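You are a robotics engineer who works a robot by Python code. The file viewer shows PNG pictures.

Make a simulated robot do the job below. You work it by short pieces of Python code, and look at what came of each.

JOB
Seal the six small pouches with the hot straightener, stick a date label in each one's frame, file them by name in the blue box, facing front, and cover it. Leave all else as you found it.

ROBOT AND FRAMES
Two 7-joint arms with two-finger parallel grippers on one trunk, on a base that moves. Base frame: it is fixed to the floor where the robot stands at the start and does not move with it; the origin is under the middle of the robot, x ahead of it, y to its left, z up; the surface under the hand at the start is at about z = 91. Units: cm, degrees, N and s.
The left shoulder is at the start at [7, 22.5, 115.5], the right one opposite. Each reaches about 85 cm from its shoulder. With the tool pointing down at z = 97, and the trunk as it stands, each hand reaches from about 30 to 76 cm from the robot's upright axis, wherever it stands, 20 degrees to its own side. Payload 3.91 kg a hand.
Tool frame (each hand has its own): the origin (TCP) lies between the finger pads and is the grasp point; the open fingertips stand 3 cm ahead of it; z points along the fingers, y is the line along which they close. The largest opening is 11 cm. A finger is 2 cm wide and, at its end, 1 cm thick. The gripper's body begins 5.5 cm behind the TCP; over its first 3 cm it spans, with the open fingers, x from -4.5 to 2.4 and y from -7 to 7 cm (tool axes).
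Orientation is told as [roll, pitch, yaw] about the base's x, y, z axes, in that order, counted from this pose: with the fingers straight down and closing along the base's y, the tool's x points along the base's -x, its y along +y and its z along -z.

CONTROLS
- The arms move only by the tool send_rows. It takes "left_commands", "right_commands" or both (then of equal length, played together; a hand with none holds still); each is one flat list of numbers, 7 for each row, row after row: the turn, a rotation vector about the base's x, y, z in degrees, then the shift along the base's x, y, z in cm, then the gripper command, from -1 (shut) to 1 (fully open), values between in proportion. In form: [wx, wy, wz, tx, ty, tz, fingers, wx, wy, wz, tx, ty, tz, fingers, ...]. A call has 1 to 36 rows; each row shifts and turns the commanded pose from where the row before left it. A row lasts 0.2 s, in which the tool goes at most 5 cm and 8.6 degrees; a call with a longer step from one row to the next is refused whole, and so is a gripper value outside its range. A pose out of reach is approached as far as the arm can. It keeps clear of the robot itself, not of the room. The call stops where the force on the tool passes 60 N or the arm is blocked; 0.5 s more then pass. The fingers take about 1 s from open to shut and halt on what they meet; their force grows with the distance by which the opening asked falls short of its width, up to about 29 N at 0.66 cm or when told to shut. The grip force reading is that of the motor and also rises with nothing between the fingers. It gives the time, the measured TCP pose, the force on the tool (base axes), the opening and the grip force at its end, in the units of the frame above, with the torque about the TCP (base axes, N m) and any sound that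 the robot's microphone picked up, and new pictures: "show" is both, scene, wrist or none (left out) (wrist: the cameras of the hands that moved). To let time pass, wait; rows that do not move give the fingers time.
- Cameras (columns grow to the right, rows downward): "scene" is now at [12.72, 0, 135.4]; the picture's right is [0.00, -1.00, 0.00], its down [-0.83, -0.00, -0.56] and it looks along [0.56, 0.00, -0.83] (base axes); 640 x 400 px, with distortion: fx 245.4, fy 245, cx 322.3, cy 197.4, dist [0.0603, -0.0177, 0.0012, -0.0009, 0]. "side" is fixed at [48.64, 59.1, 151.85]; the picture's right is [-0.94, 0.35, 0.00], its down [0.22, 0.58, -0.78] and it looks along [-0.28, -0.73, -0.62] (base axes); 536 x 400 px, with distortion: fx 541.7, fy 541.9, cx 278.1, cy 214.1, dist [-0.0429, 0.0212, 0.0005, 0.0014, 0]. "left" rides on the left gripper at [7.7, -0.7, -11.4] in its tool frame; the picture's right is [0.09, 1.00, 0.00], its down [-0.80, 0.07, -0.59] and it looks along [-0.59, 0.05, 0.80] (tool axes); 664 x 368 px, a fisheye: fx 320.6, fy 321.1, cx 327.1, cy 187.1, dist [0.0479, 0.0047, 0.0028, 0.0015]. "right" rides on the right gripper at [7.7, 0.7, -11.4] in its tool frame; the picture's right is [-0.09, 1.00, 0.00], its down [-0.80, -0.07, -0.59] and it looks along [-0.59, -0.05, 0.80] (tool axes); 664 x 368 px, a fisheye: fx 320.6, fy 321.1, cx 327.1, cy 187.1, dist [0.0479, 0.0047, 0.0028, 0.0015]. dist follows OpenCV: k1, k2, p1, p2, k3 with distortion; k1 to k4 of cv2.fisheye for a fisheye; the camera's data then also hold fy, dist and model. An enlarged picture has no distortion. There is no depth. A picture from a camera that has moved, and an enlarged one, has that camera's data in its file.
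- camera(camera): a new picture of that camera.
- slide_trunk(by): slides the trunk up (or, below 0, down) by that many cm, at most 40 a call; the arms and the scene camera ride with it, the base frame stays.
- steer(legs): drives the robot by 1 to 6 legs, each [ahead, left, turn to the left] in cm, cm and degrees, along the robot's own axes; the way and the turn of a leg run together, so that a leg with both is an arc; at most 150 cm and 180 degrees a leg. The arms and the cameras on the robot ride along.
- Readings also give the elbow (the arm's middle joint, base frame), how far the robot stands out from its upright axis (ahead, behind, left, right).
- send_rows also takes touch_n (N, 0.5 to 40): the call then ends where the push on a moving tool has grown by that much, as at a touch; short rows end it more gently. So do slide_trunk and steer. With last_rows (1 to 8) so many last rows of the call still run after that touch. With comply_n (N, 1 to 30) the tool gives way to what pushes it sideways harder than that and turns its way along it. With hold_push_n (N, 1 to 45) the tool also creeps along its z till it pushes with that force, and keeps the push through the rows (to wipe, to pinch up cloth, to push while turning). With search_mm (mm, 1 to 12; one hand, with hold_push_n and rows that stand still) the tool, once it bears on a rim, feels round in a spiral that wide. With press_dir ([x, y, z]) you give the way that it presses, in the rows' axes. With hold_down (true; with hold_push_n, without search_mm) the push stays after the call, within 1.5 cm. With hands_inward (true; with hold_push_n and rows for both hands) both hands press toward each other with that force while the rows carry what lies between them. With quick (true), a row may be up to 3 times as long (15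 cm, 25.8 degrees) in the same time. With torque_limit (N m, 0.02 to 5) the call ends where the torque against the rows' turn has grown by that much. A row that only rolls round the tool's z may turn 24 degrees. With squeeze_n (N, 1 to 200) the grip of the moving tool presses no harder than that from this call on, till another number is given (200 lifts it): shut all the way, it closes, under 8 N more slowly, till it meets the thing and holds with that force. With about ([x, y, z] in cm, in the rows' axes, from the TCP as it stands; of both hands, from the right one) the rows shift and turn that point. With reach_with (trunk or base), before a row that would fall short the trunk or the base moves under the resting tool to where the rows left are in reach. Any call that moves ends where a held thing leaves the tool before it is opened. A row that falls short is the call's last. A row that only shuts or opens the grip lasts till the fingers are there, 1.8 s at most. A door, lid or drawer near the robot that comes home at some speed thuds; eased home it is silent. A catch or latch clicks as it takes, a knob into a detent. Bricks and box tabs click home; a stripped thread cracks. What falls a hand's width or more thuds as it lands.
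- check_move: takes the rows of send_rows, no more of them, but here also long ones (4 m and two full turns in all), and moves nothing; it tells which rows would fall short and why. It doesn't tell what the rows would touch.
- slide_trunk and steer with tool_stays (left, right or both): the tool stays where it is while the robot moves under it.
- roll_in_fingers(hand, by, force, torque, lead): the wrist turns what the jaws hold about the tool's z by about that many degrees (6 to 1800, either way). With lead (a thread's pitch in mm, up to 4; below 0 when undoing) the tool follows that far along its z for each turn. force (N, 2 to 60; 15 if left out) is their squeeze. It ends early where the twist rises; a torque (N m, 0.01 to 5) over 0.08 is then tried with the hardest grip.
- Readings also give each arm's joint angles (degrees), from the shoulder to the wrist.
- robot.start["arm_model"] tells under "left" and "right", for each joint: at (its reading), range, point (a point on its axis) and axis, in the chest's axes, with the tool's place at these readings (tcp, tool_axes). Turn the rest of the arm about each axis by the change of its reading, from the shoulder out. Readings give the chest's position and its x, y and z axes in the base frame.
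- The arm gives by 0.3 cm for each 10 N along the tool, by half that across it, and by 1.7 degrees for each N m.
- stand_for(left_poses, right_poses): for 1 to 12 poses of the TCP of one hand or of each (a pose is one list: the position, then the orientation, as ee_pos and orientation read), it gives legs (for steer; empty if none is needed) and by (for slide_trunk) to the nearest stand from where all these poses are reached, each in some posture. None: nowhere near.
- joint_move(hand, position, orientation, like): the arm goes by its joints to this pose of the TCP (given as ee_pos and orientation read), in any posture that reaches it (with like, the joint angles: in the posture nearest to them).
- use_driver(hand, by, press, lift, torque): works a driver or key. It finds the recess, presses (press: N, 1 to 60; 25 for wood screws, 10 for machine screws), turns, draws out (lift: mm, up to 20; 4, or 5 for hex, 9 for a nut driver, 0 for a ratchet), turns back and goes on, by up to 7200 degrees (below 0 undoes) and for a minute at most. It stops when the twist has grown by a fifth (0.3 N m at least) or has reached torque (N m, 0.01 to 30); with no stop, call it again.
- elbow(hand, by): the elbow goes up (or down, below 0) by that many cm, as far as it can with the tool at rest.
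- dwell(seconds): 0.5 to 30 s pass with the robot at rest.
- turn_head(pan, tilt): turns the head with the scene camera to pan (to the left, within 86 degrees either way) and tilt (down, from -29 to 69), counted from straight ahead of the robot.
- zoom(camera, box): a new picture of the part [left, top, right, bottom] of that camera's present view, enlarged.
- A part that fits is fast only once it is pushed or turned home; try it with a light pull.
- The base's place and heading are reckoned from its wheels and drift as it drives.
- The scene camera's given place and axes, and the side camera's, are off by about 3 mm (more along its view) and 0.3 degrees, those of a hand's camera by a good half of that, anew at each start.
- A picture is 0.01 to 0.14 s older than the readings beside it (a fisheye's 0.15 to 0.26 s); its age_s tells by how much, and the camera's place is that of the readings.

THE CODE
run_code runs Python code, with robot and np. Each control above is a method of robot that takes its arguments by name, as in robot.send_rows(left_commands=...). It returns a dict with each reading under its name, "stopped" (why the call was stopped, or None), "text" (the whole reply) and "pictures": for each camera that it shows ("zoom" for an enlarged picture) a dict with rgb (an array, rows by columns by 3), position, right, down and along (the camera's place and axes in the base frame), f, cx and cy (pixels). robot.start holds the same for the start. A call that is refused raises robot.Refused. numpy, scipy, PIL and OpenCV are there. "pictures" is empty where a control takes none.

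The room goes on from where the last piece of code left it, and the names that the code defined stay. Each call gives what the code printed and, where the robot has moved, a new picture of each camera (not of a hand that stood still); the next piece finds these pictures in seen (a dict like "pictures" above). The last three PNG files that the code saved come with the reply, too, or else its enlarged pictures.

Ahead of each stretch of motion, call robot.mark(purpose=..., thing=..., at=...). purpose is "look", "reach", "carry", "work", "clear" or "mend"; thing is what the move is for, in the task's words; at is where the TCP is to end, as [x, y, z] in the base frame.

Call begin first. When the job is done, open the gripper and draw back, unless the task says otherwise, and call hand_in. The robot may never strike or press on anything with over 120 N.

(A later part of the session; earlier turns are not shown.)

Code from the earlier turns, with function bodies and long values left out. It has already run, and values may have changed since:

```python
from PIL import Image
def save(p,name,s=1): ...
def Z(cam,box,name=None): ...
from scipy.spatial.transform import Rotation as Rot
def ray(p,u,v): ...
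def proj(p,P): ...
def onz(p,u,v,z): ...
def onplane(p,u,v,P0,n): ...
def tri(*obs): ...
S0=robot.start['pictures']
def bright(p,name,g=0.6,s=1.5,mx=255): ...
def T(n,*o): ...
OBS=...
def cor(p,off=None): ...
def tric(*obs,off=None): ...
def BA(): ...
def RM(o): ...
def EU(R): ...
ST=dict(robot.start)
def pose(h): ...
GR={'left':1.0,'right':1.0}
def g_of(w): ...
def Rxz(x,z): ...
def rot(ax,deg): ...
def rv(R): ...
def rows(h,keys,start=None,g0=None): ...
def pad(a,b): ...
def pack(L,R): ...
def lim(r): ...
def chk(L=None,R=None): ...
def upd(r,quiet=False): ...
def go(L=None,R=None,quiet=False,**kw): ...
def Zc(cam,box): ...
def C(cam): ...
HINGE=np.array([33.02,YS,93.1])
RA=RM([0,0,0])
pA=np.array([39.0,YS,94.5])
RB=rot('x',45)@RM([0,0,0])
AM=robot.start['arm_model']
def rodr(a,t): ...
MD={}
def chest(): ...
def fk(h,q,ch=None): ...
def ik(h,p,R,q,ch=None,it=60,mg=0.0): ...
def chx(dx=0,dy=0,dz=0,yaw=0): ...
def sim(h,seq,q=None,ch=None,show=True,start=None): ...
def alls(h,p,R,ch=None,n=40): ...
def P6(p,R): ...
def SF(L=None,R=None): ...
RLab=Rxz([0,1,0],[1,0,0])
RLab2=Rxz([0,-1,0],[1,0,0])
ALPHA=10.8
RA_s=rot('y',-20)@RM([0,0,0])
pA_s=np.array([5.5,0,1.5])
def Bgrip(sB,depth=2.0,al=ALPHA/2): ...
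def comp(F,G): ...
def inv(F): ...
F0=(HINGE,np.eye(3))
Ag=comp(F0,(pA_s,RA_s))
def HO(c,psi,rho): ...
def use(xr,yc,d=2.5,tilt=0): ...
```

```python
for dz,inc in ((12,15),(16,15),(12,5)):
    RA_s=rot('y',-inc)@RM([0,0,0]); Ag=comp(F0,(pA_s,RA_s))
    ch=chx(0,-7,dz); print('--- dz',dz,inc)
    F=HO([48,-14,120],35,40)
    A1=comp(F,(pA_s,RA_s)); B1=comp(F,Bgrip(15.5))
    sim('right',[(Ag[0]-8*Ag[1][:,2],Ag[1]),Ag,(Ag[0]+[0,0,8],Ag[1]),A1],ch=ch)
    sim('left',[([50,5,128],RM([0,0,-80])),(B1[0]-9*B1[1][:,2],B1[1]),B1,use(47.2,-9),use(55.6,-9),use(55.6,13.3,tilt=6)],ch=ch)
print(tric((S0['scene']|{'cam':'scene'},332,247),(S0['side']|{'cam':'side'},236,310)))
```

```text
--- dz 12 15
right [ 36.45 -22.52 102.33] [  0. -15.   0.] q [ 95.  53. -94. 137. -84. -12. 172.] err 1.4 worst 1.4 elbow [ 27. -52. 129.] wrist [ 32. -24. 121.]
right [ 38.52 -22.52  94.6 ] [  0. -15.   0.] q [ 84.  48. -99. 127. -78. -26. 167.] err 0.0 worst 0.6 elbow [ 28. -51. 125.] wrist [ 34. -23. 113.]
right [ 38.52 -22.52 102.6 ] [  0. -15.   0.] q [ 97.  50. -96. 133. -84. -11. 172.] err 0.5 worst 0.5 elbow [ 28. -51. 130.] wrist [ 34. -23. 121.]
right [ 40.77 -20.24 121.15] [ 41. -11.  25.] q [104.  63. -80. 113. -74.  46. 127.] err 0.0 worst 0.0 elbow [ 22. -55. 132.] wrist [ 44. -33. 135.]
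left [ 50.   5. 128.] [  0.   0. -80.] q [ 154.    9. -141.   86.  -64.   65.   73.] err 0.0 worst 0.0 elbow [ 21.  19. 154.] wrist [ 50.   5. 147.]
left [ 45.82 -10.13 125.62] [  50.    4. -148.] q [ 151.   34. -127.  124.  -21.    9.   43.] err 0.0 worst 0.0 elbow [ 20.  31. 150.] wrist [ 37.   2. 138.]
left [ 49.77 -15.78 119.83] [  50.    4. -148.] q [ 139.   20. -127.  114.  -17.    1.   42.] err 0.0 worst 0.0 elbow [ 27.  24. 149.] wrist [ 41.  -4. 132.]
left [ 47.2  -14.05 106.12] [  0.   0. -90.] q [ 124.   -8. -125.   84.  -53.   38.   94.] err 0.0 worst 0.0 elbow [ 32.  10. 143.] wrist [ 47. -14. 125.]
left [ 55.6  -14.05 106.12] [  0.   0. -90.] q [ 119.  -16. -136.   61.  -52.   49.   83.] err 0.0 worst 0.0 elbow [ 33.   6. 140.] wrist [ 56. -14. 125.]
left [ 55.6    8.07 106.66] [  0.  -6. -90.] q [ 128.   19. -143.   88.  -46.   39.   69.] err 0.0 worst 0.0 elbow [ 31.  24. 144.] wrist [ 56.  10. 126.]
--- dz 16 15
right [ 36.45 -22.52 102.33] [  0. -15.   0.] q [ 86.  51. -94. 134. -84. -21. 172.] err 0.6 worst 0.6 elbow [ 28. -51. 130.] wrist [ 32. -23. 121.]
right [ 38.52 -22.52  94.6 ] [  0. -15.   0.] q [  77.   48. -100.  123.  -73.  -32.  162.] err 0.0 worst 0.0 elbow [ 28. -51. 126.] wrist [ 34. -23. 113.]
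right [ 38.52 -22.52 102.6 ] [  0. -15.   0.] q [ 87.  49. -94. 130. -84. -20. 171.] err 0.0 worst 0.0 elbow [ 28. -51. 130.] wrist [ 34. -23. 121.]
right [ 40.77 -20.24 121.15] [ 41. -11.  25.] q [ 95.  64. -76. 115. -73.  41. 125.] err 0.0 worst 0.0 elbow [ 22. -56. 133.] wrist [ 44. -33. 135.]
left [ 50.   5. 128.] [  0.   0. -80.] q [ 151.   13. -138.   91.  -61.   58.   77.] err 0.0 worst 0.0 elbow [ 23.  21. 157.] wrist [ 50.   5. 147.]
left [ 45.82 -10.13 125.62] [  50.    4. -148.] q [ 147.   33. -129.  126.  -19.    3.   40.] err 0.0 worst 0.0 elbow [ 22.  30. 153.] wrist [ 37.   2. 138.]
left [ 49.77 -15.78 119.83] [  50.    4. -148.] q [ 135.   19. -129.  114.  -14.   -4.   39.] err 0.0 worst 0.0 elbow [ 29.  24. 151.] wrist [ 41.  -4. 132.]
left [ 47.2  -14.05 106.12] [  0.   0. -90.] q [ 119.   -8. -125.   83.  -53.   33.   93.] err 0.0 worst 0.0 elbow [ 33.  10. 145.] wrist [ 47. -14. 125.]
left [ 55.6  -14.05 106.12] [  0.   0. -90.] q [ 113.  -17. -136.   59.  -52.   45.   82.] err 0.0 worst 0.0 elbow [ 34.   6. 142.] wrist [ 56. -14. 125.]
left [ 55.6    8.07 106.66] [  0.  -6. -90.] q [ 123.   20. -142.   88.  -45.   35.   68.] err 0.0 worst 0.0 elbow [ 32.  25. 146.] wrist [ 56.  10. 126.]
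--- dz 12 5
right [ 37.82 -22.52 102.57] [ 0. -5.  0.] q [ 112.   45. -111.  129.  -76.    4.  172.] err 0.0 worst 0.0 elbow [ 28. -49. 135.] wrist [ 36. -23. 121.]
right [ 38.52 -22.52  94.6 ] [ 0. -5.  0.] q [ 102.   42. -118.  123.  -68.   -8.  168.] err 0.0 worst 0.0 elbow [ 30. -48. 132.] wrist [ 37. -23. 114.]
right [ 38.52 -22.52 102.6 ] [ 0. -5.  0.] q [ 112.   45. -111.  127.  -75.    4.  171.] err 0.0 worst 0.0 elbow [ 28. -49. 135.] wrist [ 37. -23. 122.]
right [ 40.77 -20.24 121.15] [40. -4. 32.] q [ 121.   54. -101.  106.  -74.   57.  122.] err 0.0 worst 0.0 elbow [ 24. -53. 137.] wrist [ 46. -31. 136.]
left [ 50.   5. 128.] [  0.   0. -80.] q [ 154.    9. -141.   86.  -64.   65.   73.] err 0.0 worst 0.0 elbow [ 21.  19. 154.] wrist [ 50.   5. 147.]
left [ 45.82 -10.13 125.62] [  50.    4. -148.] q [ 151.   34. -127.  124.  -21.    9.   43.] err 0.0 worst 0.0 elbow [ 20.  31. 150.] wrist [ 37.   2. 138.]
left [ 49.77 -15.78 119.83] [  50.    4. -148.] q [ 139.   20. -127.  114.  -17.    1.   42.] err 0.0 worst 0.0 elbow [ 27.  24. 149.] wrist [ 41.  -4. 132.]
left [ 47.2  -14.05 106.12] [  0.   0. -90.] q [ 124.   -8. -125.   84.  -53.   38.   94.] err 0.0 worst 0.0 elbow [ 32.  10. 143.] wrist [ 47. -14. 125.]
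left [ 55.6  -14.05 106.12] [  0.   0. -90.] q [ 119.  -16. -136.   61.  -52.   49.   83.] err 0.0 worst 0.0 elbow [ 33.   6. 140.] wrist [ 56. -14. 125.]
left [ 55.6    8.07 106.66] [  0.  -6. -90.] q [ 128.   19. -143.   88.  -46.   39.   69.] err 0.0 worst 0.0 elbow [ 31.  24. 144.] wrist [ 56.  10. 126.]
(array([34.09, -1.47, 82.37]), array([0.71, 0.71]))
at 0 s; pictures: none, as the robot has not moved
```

```python
for dy,dz in ((0,10),(0,14),(-4,14)):
    RA_s=rot('y',-12)@RM([0,0,0]); Ag=comp(F0,(pA_s,RA_s))
    ch=chx(0,dy,dz); print('--- ',dy,dz)
    F=HO([48,-13,120],35,40)
    A1=comp(F,(pA_s,RA_s)); B1=comp(F,Bgrip(15.5))
    sim('right',[(Ag[0]-8*Ag[1][:,2],Ag[1]),Ag,(Ag[0]+[0,0,8],Ag[1]),A1],ch=ch)
    u_=lambda *a,**k:(use(*a,**k)[0]-[0.46,0,0],use(*a,**k)[1])
    sim('left',[([50,5,128],RM([0,0,-80])),B1,u_(47.2,-9),u_(55.6,-9,tilt=8),u_(55.6,-9,tilt=5),u_(55.6,-9,tilt=3),u_(55.6,-9,tilt=0),u_(55.6,-9,d=-2,tilt=5)],ch=ch)
```

```text
---  0 10
right [ 36.86 -22.52 102.43] [  0. -12.   0.] q [ 135.   59. -132.  139.  -69.    1.  164.] err 0.0 worst 0.0 elbow [ 20. -47. 136.] wrist [ 33. -23. 121.]
right [ 38.52 -22.52  94.6 ] [  0. -12.   0.] q [ 121.   54. -138.  131.  -58.  -12.  159.] err 0.0 worst 0.0 elbow [ 24. -46. 134.] wrist [ 35. -23. 113.]
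right [ 38.52 -22.52 102.6 ] [  0. -12.   0.] q [ 134.   57. -132.  135.  -68.    2.  162.] err 0.0 worst 0.0 elbow [ 21. -47. 137.] wrist [ 35. -23. 121.]
right [ 40.77 -19.24 121.15] [41. -9. 27.] q [ 143.   63. -124.  109.  -68.   62.  119.] err 0.0 worst 0.0 elbow [ 17. -48. 137.] wrist [ 44. -31. 135.]
left [ 50.   5. 128.] [  0.   0. -80.] q [ 153.   -1. -138.   78.  -63.   71.   77.] err 0.0 worst 0.0 elbow [ 22.  21. 152.] wrist [ 50.   5. 147.]
left [ 49.77 -14.78 119.83] [  50.    4. -148.] q [ 140.   10. -123.  106.  -18.    3.   49.] err 0.0 worst 0.0 elbow [ 27.  26. 148.] wrist [ 41.  -3. 132.]
left [ 46.74 -14.05 106.12] [  0.   0. -90.] q [ 125.  -20. -124.   71.  -55.   45.   95.] err 0.0 worst 0.0 elbow [ 30.  11. 140.] wrist [ 47. -14. 125.]
left [ 55.14 -14.28 106.84] [  0.  -8. -90.] q [ 118.  -21. -132.   53.  -48.   52.   87.] err 0.0 worst 0.0 elbow [ 32.  10. 137.] wrist [ 55. -12. 126.]
left [ 55.14 -14.21 106.57] [  0.  -5. -90.] q [ 118.  -23. -134.   51.  -50.   54.   87.] err 0.4 worst 0.4 elbow [ 32.   9. 137.] wrist [ 55. -12. 125.]
left [ 55.14 -14.15 106.39] [  0.  -3. -90.] q [ 117.  -23. -132.   51.  -54.   52.   84.] err 1.0 worst 1.0 elbow [ 32.   9. 137.] wrist [ 55. -12. 125.]
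left [ 55.14 -14.05 106.12] [  0.   0. -90.] q [ 116.  -23. -129.   50.  -60.   48.   79.] err 2.0 worst 2.0 elbow [ 32.   9. 136.] wrist [ 54. -12. 125.]
left [ 55.14 -14.21 111.07] [  0.  -5. -90.] q [ 126.  -23. -138.   54.  -40.   61.   95.] err 0.4 worst 1.2 elbow [ 30.  10. 140.] wrist [ 55. -12. 130.]
---  0 14
right [ 36.86 -22.52 102.43] [  0. -12.   0.] q [ 128.   57. -136.  137.  -64.   -7.  162.] err 0.0 worst 0.0 elbow [ 22. -47. 139.] wrist [ 33. -23. 121.]
right [ 38.52 -22.52  94.6 ] [  0. -12.   0.] q [ 114.   52. -140.  128.  -52.  -17.  157.] err 0.0 worst 0.0 elbow [ 25. -45. 136.] wrist [ 35. -23. 113.]
right [ 38.52 -22.52 102.6 ] [  0. -12.   0.] q [ 128.   56. -135.  134.  -63.   -5.  161.] err 0.0 worst 0.0 elbow [ 22. -47. 139.] wrist [ 35. -23. 121.]
right [ 40.77 -19.24 121.15] [41. -9. 27.] q [ 140.   64. -126.  111.  -63.   57.  119.] err 0.0 worst 0.0 elbow [ 17. -49. 140.] wrist [ 44. -31. 135.]
left [ 50.   5. 128.] [  0.   0. -80.] q [ 149.    3. -134.   83.  -62.   63.   82.] err 0.0 worst 0.0 elbow [ 24.  23. 155.] wrist [ 50.   5. 147.]
left [ 49.77 -14.78 119.83] [  50.    4. -148.] q [ 137.    8. -126.  107.  -15.   -2.   48.] err 0.0 worst 0.0 elbow [ 28.  25. 151.] wrist [ 41.  -3. 132.]
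left [ 46.74 -14.05 106.12] [  0.   0. -90.] q [ 120.  -20. -125.   70.  -54.   41.   95.] err 0.0 worst 0.0 elbow [ 32.  11. 142.] wrist [ 47. -14. 125.]
left [ 55.14 -14.28 106.84] [  0.  -8. -90.] q [ 113.  -21. -132.   52.  -47.   48.   87.] err 0.0 worst 0.0 elbow [ 33.  10. 139.] wrist [ 55. -12. 126.]
left [ 55.14 -14.21 106.57] [  0.  -5. -90.] q [ 111.  -23. -130.   48.  -56.   47.   81.] err 0.4 worst 0.4 elbow [ 33.   9. 138.] wrist [ 55. -12. 125.]
left [ 55.14 -14.15 106.39] [  0.  -3. -90.] q [ 110.  -23. -128.   47.  -60.   44.   78.] err 1.0 worst 1.0 elbow [ 33.   9. 138.] wrist [ 55. -12. 125.]
left [ 55.14 -14.05 106.12] [  0.   0. -90.] q [ 108.  -23. -124.   45.  -67.   39.   73.] err 2.0 worst 2.0 elbow [ 33.   9. 137.] wrist [ 54. -12. 125.]
left [ 55.14 -14.21 111.07] [  0.  -5. -90.] q [ 119.  -23. -134.   52.  -49.   55.   87.] err 0.4 worst 1.2 elbow [ 31.   9. 141.] wrist [ 55. -12. 130.]
---  -4 14
right [ 36.86 -22.52 102.43] [  0. -12.   0.] q [ 124.   48. -130.  137.  -63.   -6.  172.] err 0.0 worst 0.0 elbow [ 25. -48. 140.] wrist [ 33. -23. 121.]
right [ 38.52 -22.52  94.6 ] [  0. -12.   0.] q [ 111.   43. -135.  127.  -54.  -17.  166.] err 0.0 worst 0.0 elbow [ 29. -46. 137.] wrist [ 35. -23. 113.]
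right [ 38.52 -22.52 102.6 ] [  0. -12.   0.] q [ 124.   47. -130.  133.  -63.   -5.  170.] err 0.0 worst 0.0 elbow [ 26. -47. 140.] wrist [ 35. -23. 121.]
right [ 40.77 -19.24 121.15] [41. -9. 27.] q [ 135.   62. -121.  114.  -57.   54.  128.] err 0.0 worst 0.0 elbow [ 19. -52. 140.] wrist [ 44. -31. 135.]
left [ 50.   5. 128.] [  0.   0. -80.] q [ 151.    8. -137.   87.  -62.   62.   78.] err 0.0 worst 0.0 elbow [ 23.  21. 155.] wrist [ 50.   5. 147.]
left [ 49.77 -14.78 119.83] [  50.    4. -148.] q [ 137.   15. -128.  112.  -15.   -1.   44.] err 0.0 worst 0.0 elbow [ 28.  25. 150.] wrist [ 41.  -3. 132.]
left [ 46.74 -14.05 106.12] [  0.   0. -90.] q [ 121.  -13. -125.   79.  -53.   37.   95.] err 0.0 worst 0.0 elbow [ 32.  10. 144.] wrist [ 47. -14. 125.]
left [ 55.14 -14.28 106.84] [  0.  -8. -90.] q [ 116.  -13. -131.   62.  -47.   44.   86.] err 0.0 worst 0.0 elbow [ 34.  10. 141.] wrist [ 55. -12. 126.]
left [ 55.14 -14.21 106.57] [  0.  -5. -90.] q [ 116.  -16. -133.   60.  -48.   46.   86.] err 0.0 worst 0.0 elbow [ 33.   9. 141.] wrist [ 55. -13. 125.]
left [ 55.14 -14.15 106.39] [  0.  -3. -90.] q [ 116.  -18. -135.   58.  -49.   48.   86.] err 0.0 worst 0.0 elbow [ 33.   8. 140.] wrist [ 55. -13. 125.]
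left [ 55.14 -14.05 106.12] [  0.   0. -90.] q [ 115.  -22. -137.   55.  -50.   50.   85.] err 0.0 worst 0.0 elbow [ 32.   6. 140.] wrist [ 55. -14. 125.]
left [ 55.14 -14.21 111.07] [  0.  -5. -90.] q [ 121.  -16. -132.   60.  -50.   51.   85.] err 0.0 worst 0.0 elbow [ 32.   9. 143.] wrist [ 55. -13. 130.]
at 0 s; pictures: none, as the robot has not moved
```

```python
robot.mark(purpose='reach',thing='hot straightener',at=[38.5,-22.5,94.6])
upd(robot.slide_trunk(by=14))
r=upd(robot.steer(legs=[[0,-4,0]]))
print(r['robot x, y, heading'],r['chest position'],r['chest axes'])
```

```text
t 2.2 stopped: None
  left [54.44, 20.99, 130.09] [-0.1, 0.0, 0.0] F [-0.5, -0.1, -0.3] M [0.02, 0.0, -0.02] w 11.01 gf 0.0 q [146.0, 14.6, -141.9, 72.3, -84.0, 59.1, 124.7]
  right [48.09, -15.5, 125.49] [0.0, 0.3, 0.0] F [-1.1, 0.1, 1.2] M [0.01, 0.0, -0.02] w 11.0 gf 0.1 q [142.7, 26.6, -121.9, 94.7, -83.7, 45.0, 147.1]
t 3.8 stopped: None
  left [54.34, 16.48, 130.21] [0.2, 0.0, -0.1] F [0.0, -0.2, -0.3] M [0.06, 0.0, -0.01] w 11.01 gf 0.1 q [146.1, 14.7, -141.8, 72.5, -84.1, 59.1, 124.7]
  right [47.99, -19.83, 125.59] [0.1, 0.3, -0.1] F [0.5, -0.4, -1.0] M [0.01, -0.02, 0.01] w 11.0 gf 0.1 q [142.8, 26.7, -121.9, 94.8, -83.8, 45.0, 147.1]
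[-0.3, -4.4, -0.1] [0.52, -4.35, 129.42] [[1.0, -0.001, -0.0043], [0.001, 1.0, 0.0027], [0.0043, -0.0027, 1.0]]
at 4 s; pictures: scene, right, left, side
```

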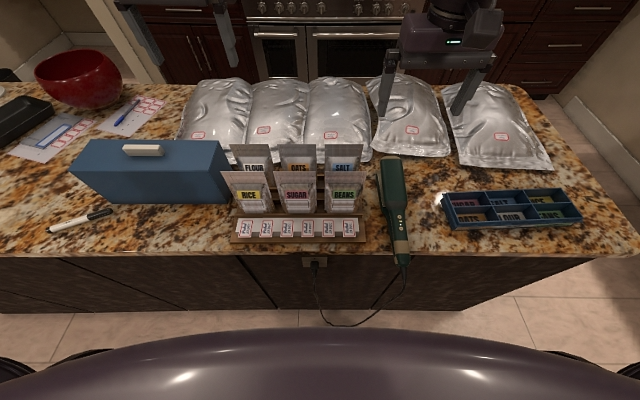

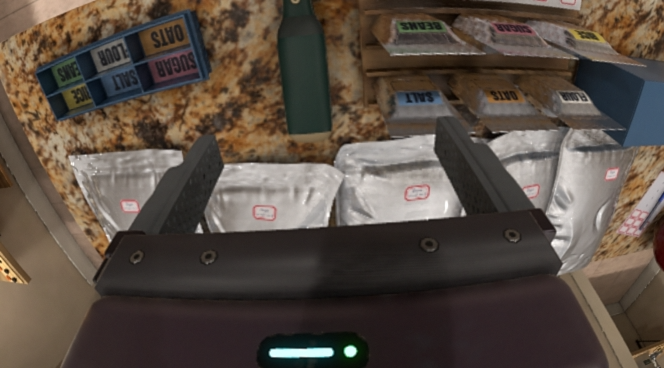

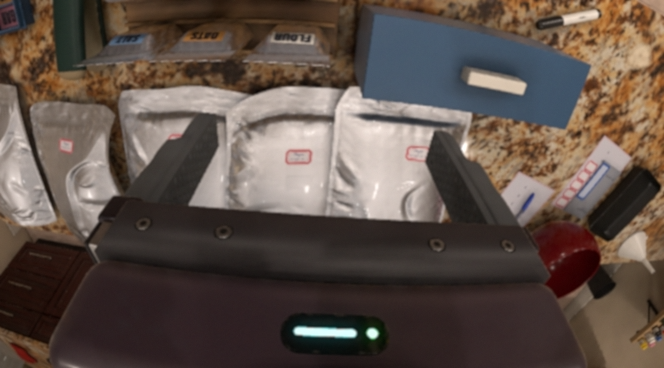

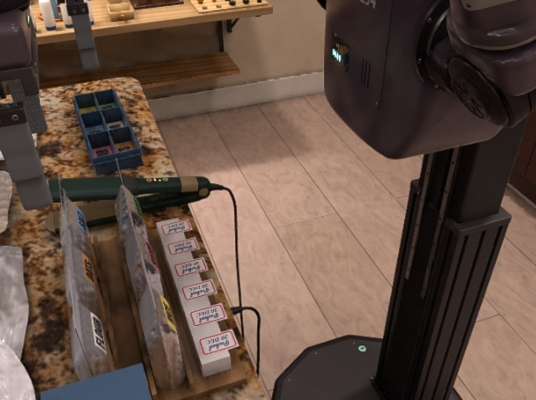

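```python
from PIL import ImageDraw
def ov(p,name,polys=(),pts=(),s=2,g=0.75,col=(0,255,0)):
    a=np.asarray(p['rgb']).astype(float); a=(np.clip(a/255,0,1)**g*255).astype('uint8')
    im=Image.fromarray(a).resize((int(a.shape[1]*s),int(a.shape[0]*s)),Image.LANCZOS); d=ImageDraw.Draw(im)
    for P in polys:
        uv=proj(p,P)*s; d.line([tuple(x) for x in uv],fill=col,width=1)
    for P in pts:
        u,v=proj(p,P)[0]*s; d.line([u-6,v,u+6,v],fill=(255,0,255)); d.line([u,v-6,u,v+6],fill=(255,0,255))
    im.save(name)
def ZB(cam,P,mg=8):
    c=C(cam); uv=proj(c,np.array(P,float)); H,W=c['rgb'].shape[:2]
    b=[max(0,uv[:,0].min()-mg),max(0,uv[:,1].min()-mg),min(W,uv[:,0].max()+mg),min(H,uv[:,1].max()+mg)]
    return Zc(cam,b)
PCH={'BEANS':(47.18,-9.02),'SUGAR':(47.18,2.15),'RICE':(47.16,13.33),'SALT':(55.56,-9.02),'OATS':(55.56,2.15),'FLOUR':(55.56,13.32)}
TOP=108.25
PTS={n:tric(*ob)[0] for n,ob in OBS.items()}
allp=list(PTS.values())
y1=ZB('scene',[PTS['flourTL'],PTS['l1nl'],PTS['l6nr'],[55,-14,108]]); ov(y1,'a.png',pts=allp)
y2=ZB('right',[PTS['plus'],PTS['plFL'],PTS['beansTL'],[55,-27,99]]); ov(y2,'b.png',pts=allp,s=1.5)
y3=Zc('side',[40,150,240,260]); ov(y3,'c.png',pts=allp)
```

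```text
at 4 s; pictures: a.png, b.png, c.png
```

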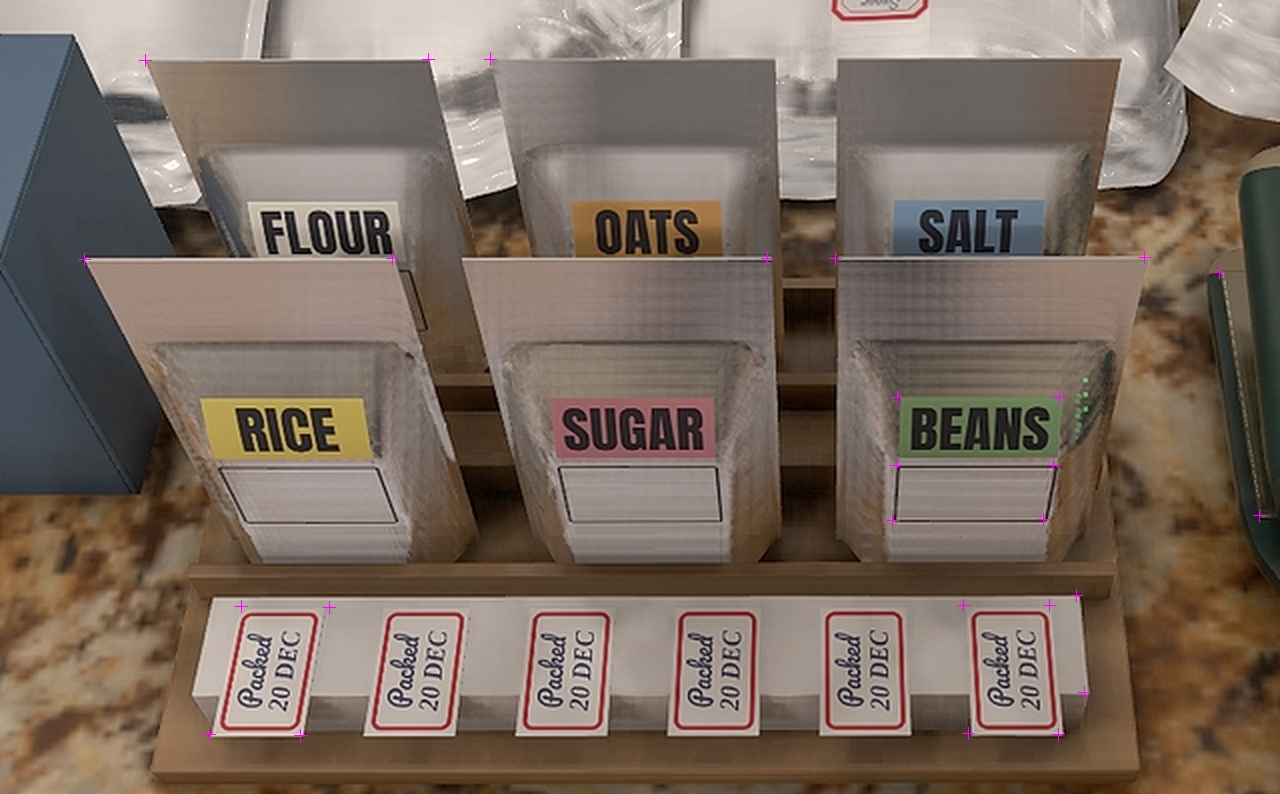

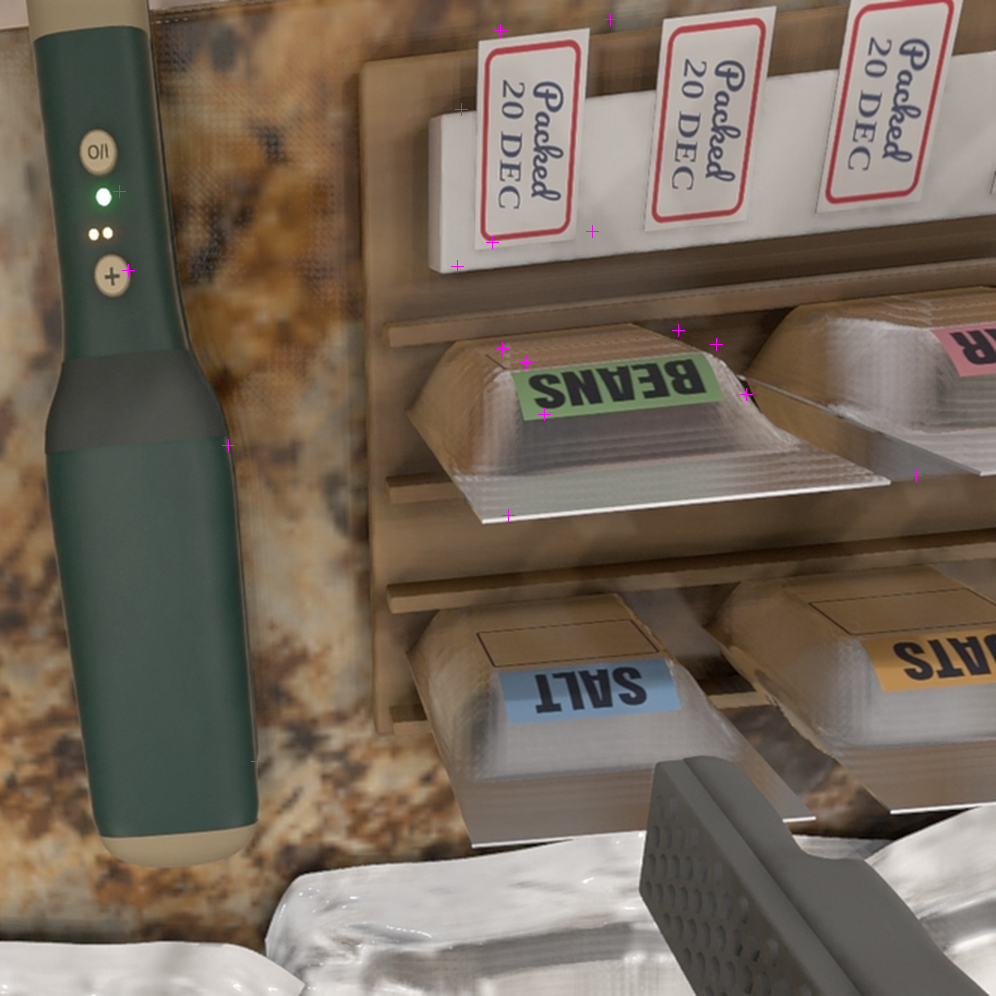

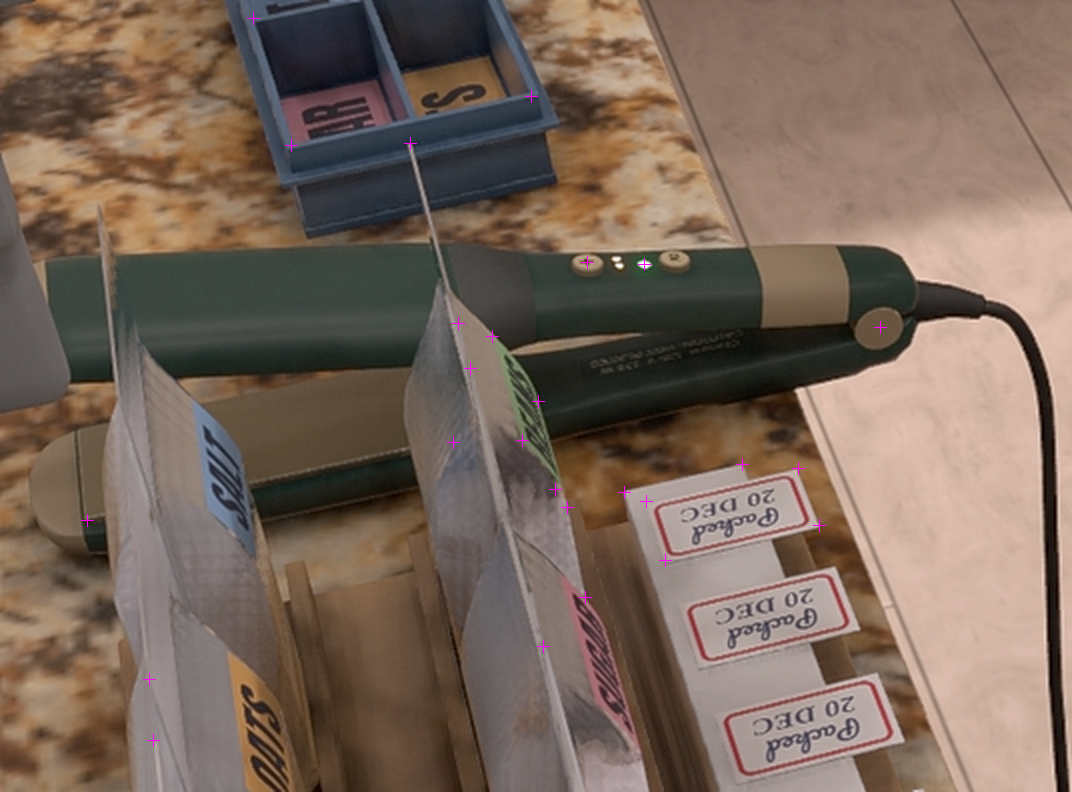

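```python
for c in ('scene','right','left'):
    a=robot.camera(camera=c); p=a['pictures'][c]
    print(c,S0[c]['position'],seen[c]['position'] if c in seen else None,p['position'],np.round(S0[c]['along'],4).tolist(),np.round(p['along'],4).tolist(),np.round(p['right'],4).tolist())
print(a.keys()); print(a['text'])
for n,uv in dict(beansTR=(484,523),beansTL=(889,484),l6nr=(479,42),l6nl=(589,29),plus=(112,275)).items():
    print(n,onz(y2,uv[0]/1.5,uv[1]/1.5,PTS[n][2])-PTS[n])
y4=ZB('left',[PTS['flourTL'],PTS['oatsTL'],[53,-10,100],[53,19,94]]); ov(y4,'a.png',pts=allp,s=1.5)
```

```text
scene [ 12.72   0.   135.4 ] [ 12.78  -4.44 149.39] [ 12.78  -4.44 149.39] [0.5606, 0.001, -0.8281] [0.5606, 0.0026, -0.8281] [0.0006, -1.0, -0.0027]
right [ 40.11 -14.75 123.  ] [ 40.25 -19.3  136.86] [ 40.25 -19.3  136.86] [0.5917, -0.0539, -0.8043] [0.5908, -0.0521, -0.8052] [0.089, 0.996, 0.0009]
left [ 46.63  20.43 127.6 ] [ 46.78  15.86 141.68] [ 46.78  15.86 141.68] [0.5916, 0.0527, -0.8045] [0.5901, 0.0535, -0.8055] [-0.0861, 0.9963, 0.003]
dict_keys(['stopped', 'text', 'taken', 'pictures'])
taken
beansTR [ 0.12 -0.55  0.  ]
beansTL [ 0.13 -0.58  0.  ]
l6nr [ 0.19 -0.59  0.  ]
l6nl [ 0.15 -0.58  0.  ]
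plus [ 0.06 -0.49  0.  ]
at 4 s; pictures: a.png
```

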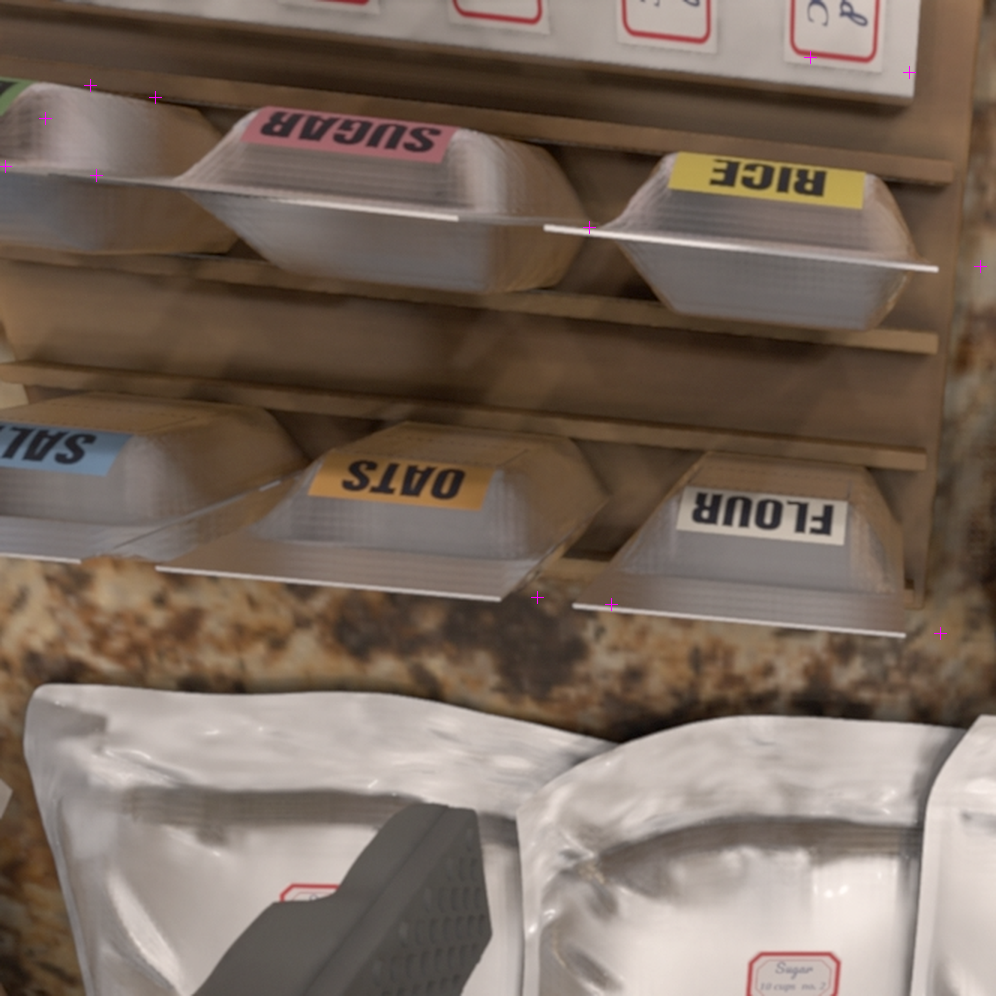

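```python
r=upd(robot.dwell(seconds=0.6)); print(r['robot x, y, heading'],r['chest position'],r['chest axes'])
y1=ZB('scene',[PTS['flourTL'],PTS['l1nl'],PTS['l6nr'],[55,-14,108]]); ov(y1,'a.png',pts=allp)
y2=ZB('right',[PTS['plus'],PTS['plFL'],PTS['beansTL'],[55,-27,99]]); ov(y2,'b.png',pts=allp,s=1.5)
y4=ZB('left',[PTS['flourTL'],PTS['oatsTL'],[53,-10,100],[53,19,94]]); ov(y4,'c.png',pts=allp,s=1.5)
```

```text
t 4.3 stopped: None
  left [54.2, 16.99, 130.24] [0.0, 0.1, 0.0] F [0.2, -0.4, -0.1] M [-0.01, 0.02, -0.03] w 11.01 gf 0.1 q [146.2, 14.7, -141.8, 72.5, -84.1, 59.1, 124.7]
  right [47.86, -19.65, 125.59] [0.0, 0.3, 0.0] F [0.0, -0.1, 0.2] M [0.03, 0.0, 0.0] w 11.0 gf 0.0 q [142.8, 26.6, -121.9, 94.7, -83.8, 45.0, 147.1]
[-0.3, -4.37, -0.0] [0.52, -4.09, 129.51] [[1.0, -0.0003, -0.0043], [0.0003, 1.0, 0.0004], [0.0043, -0.0004, 1.0]]
at 4 s; pictures: scene, right, left, side, a.png, b.png, c.png
```

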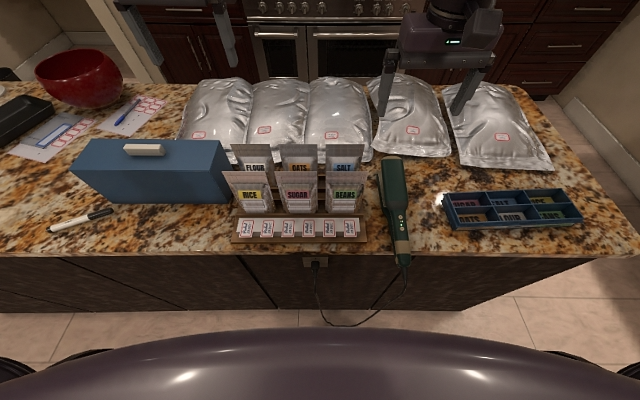

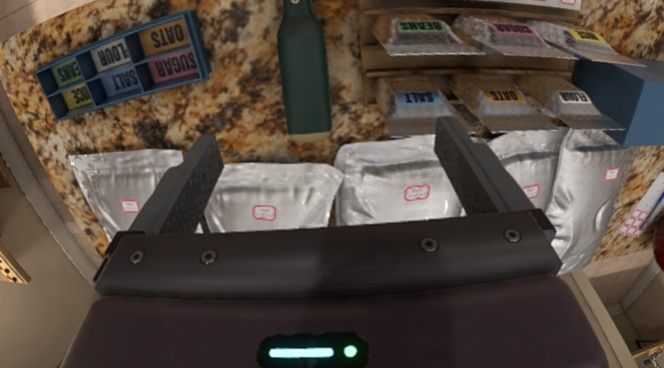

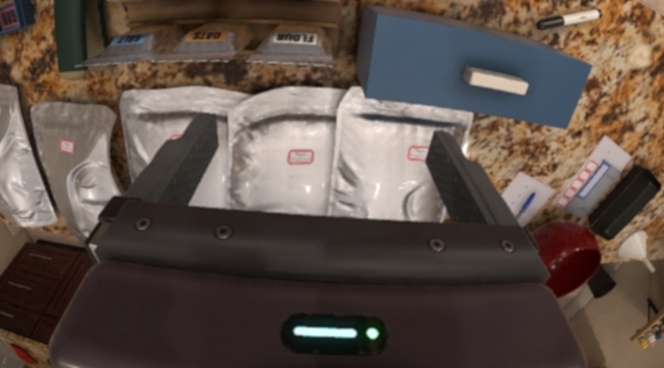

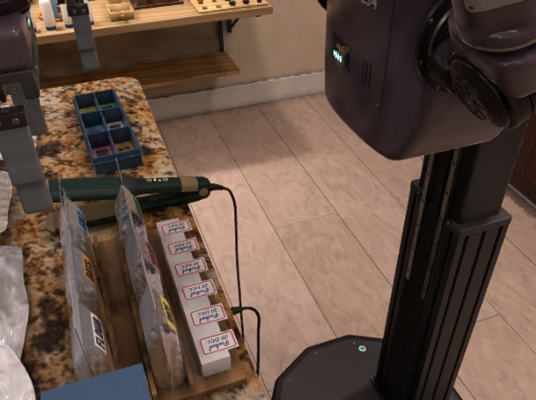

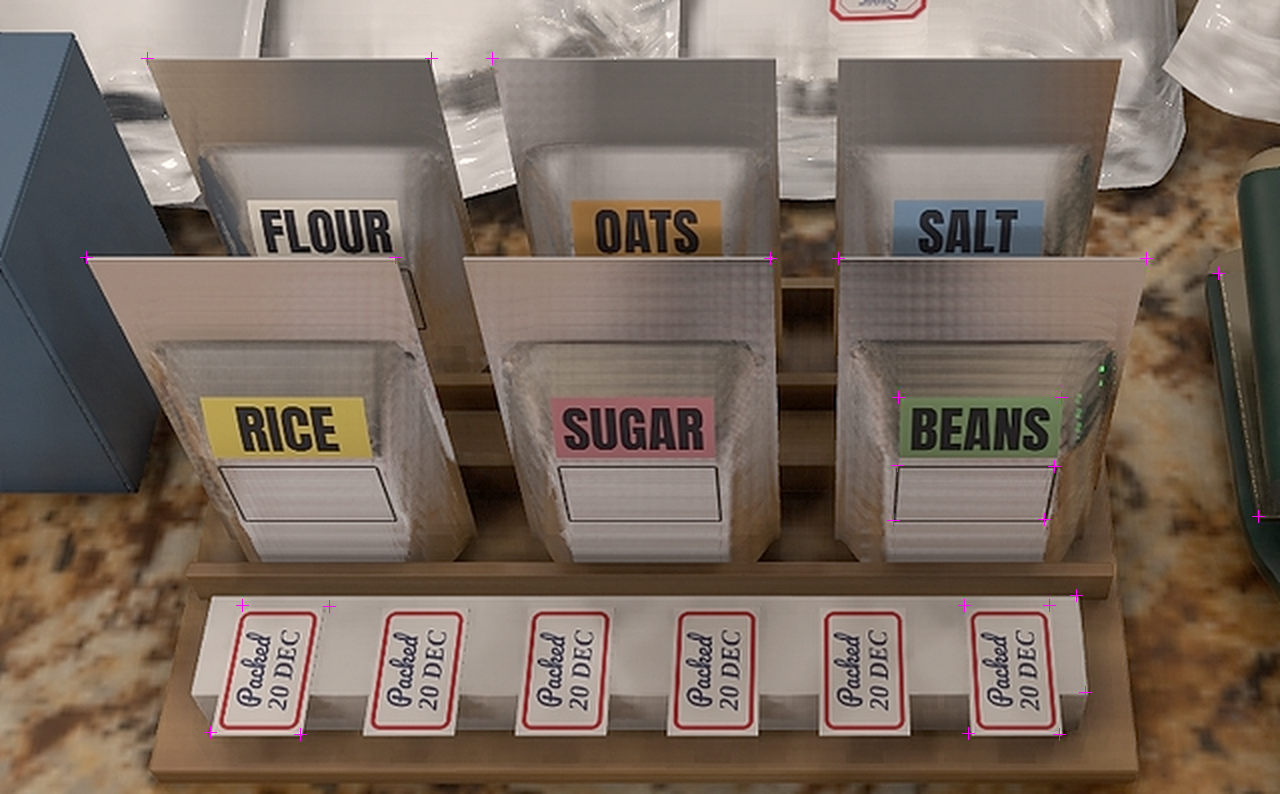

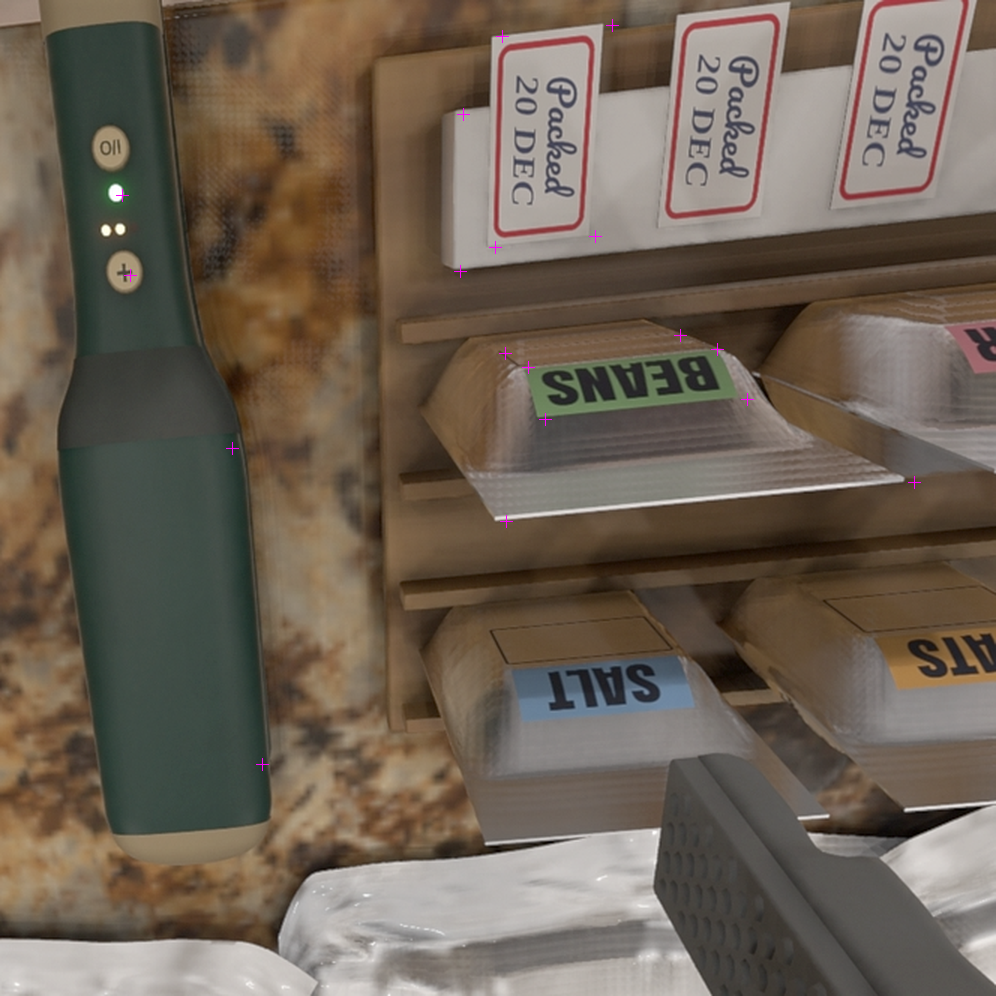

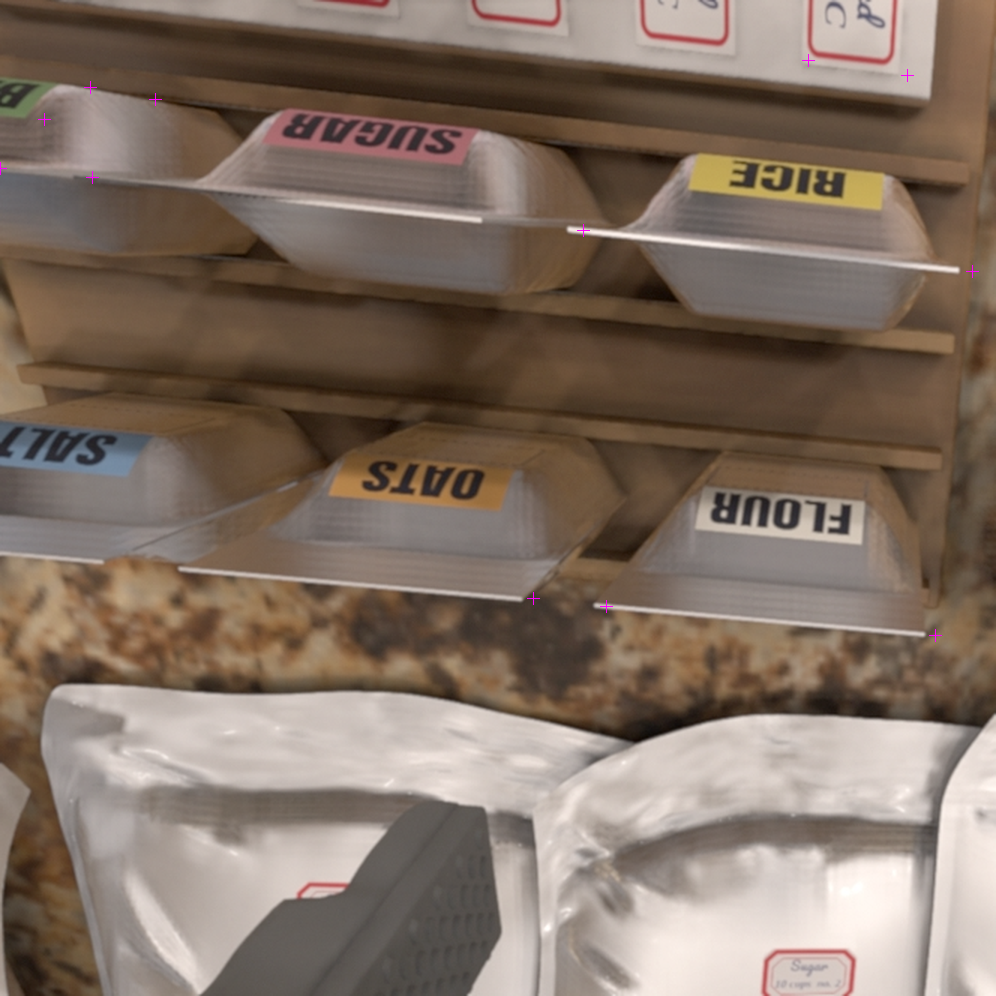

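```python
HINGE=np.array([33.02,-22.6,93.1]); F0=(HINGE,np.eye(3))
RA_s=rot('y',-12)@RM([0,0,0]); pA_s=np.array([5.5,0,1.5]); Ag=comp(F0,(pA_s,RA_s))
pre=Ag[0]-8*Ag[1][:,2]
R=rows('right',[(5,[42,-22,115],rot('y',-6)@RM([0,0,0]),8),(6,pre,Ag[1],6.2)])
r=chk(R=R)
R2=np.vstack([R,rows('right',[(5,Ag[0],Ag[1],6.2)],start=(pre,Ag[1]),g0=g_of(6.2))]); chk(R=R2)
```

```text
rows None (11, np.float64(1.5), np.float64(2.9))
every row is in reach
rows None (16, np.float64(1.5), np.float64(2.9))
every row is in reach
at 4 s; pictures: scene, side
```

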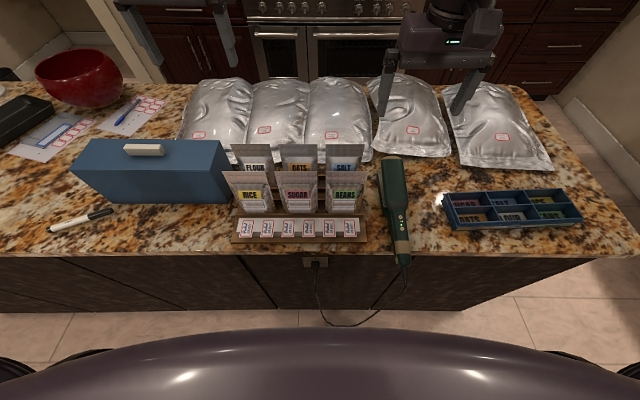

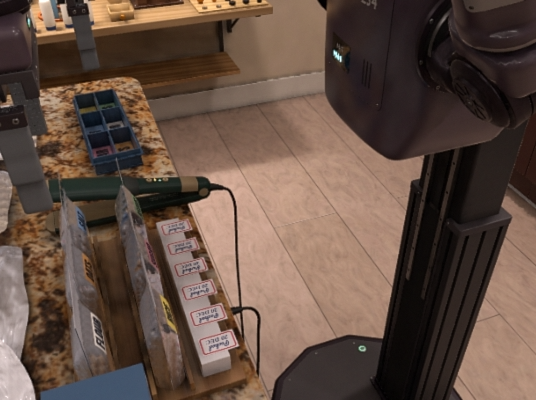

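```python
go(R=R)
y=Zc('right',[200,0,470,230]); ov(y,'a.png',pts=[PTS['plus'],PTS['green'],HINGE+[0,1.53,0],HINGE-[0,1.53,0]],polys=[[[34,-22.6,95],[45,-22.6,97.3]]],s=1.5)
```

```text
t 7.5 stopped: None
  left [54.25, 16.9, 130.12] [0.0, 0.1, 0.0] F [0.3, 1.0, -0.6] M [0.0, -0.06, 0.01] w 11.01 gf 0.0 q [146.1, 14.6, -141.9, 72.3, -84.1, 59.2, 124.6]
  right [36.62, -22.68, 102.53] [-0.1, -12.0, -0.2] F [0.5, 0.2, 0.2] M [-0.01, 0.03, 0.01] w 6.2 gf 0.1 q [119.3, 50.9, -124.0, 137.6, -68.2, -7.5, 172.2]
  > right joints allow a turn about the tool's z of: [0.0, -340.0]
at 8 s; pictures: scene, right, side, a.png
```

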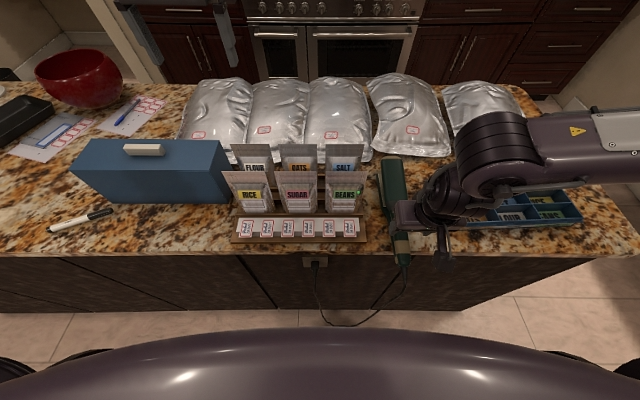

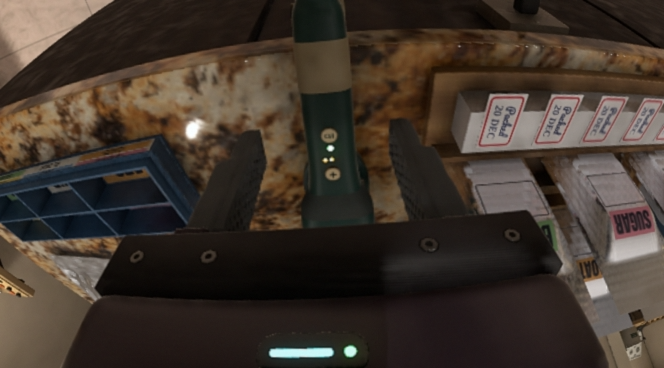

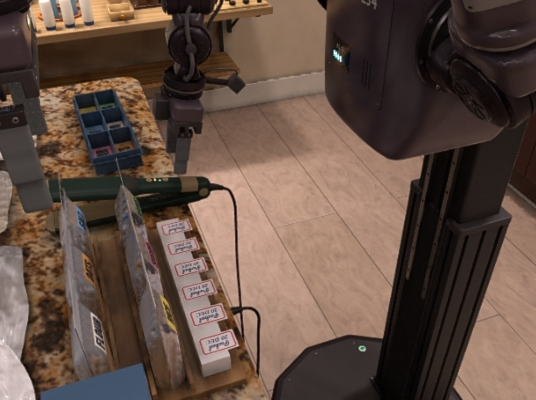

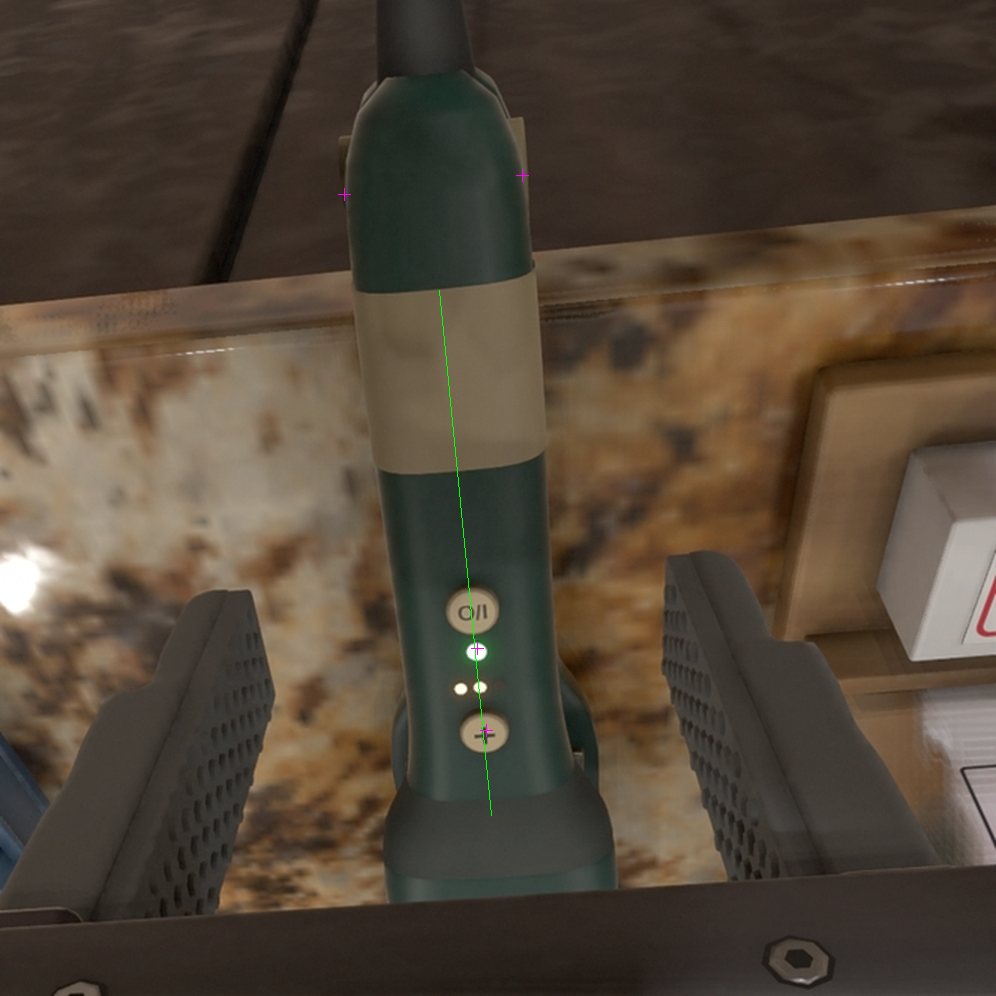

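```python
HINGE=np.array([33.05,-22.55,93.1]); F0=(HINGE,np.eye(3)); Ag=comp(F0,(pA_s,RA_s))
def hold(h,n,w=None):
    g=GR[h] if w is None else g_of(w); return np.array([[0,0,0,0,0,0,g]]*n,float)
R=rows('right',[(6,Ag[0],Ag[1],5.5)])
R=np.vstack([R,hold('right',1,5.5),hold('right',1,0),hold('right',2,0)])
go(R=R)
PICK=pose('right')
```

```text
t 10.2 stopped: None
  left [54.24, 16.88, 130.12] [0.0, 0.1, 0.0] F [0.1, -0.4, -0.6] M [-0.01, 0.0, 0.01] w 11.01 gf 0.0 q [146.2, 14.1, -142.3, 71.7, -84.4, 59.8, 123.9]
  right [38.73, -22.44, 94.64] [-0.1, -12.3, 0.3] F [0.2, -0.5, 0.9] M [-0.05, -0.11, 0.0] w 3.39 gf 29.0 q [100.9, 49.5, -121.7, 127.3, -63.4, -20.1, 163.0]
  > right joints allow a turn about the tool's z of: [10.0, -340.0]
at 10 s; pictures: scene, right, side
```

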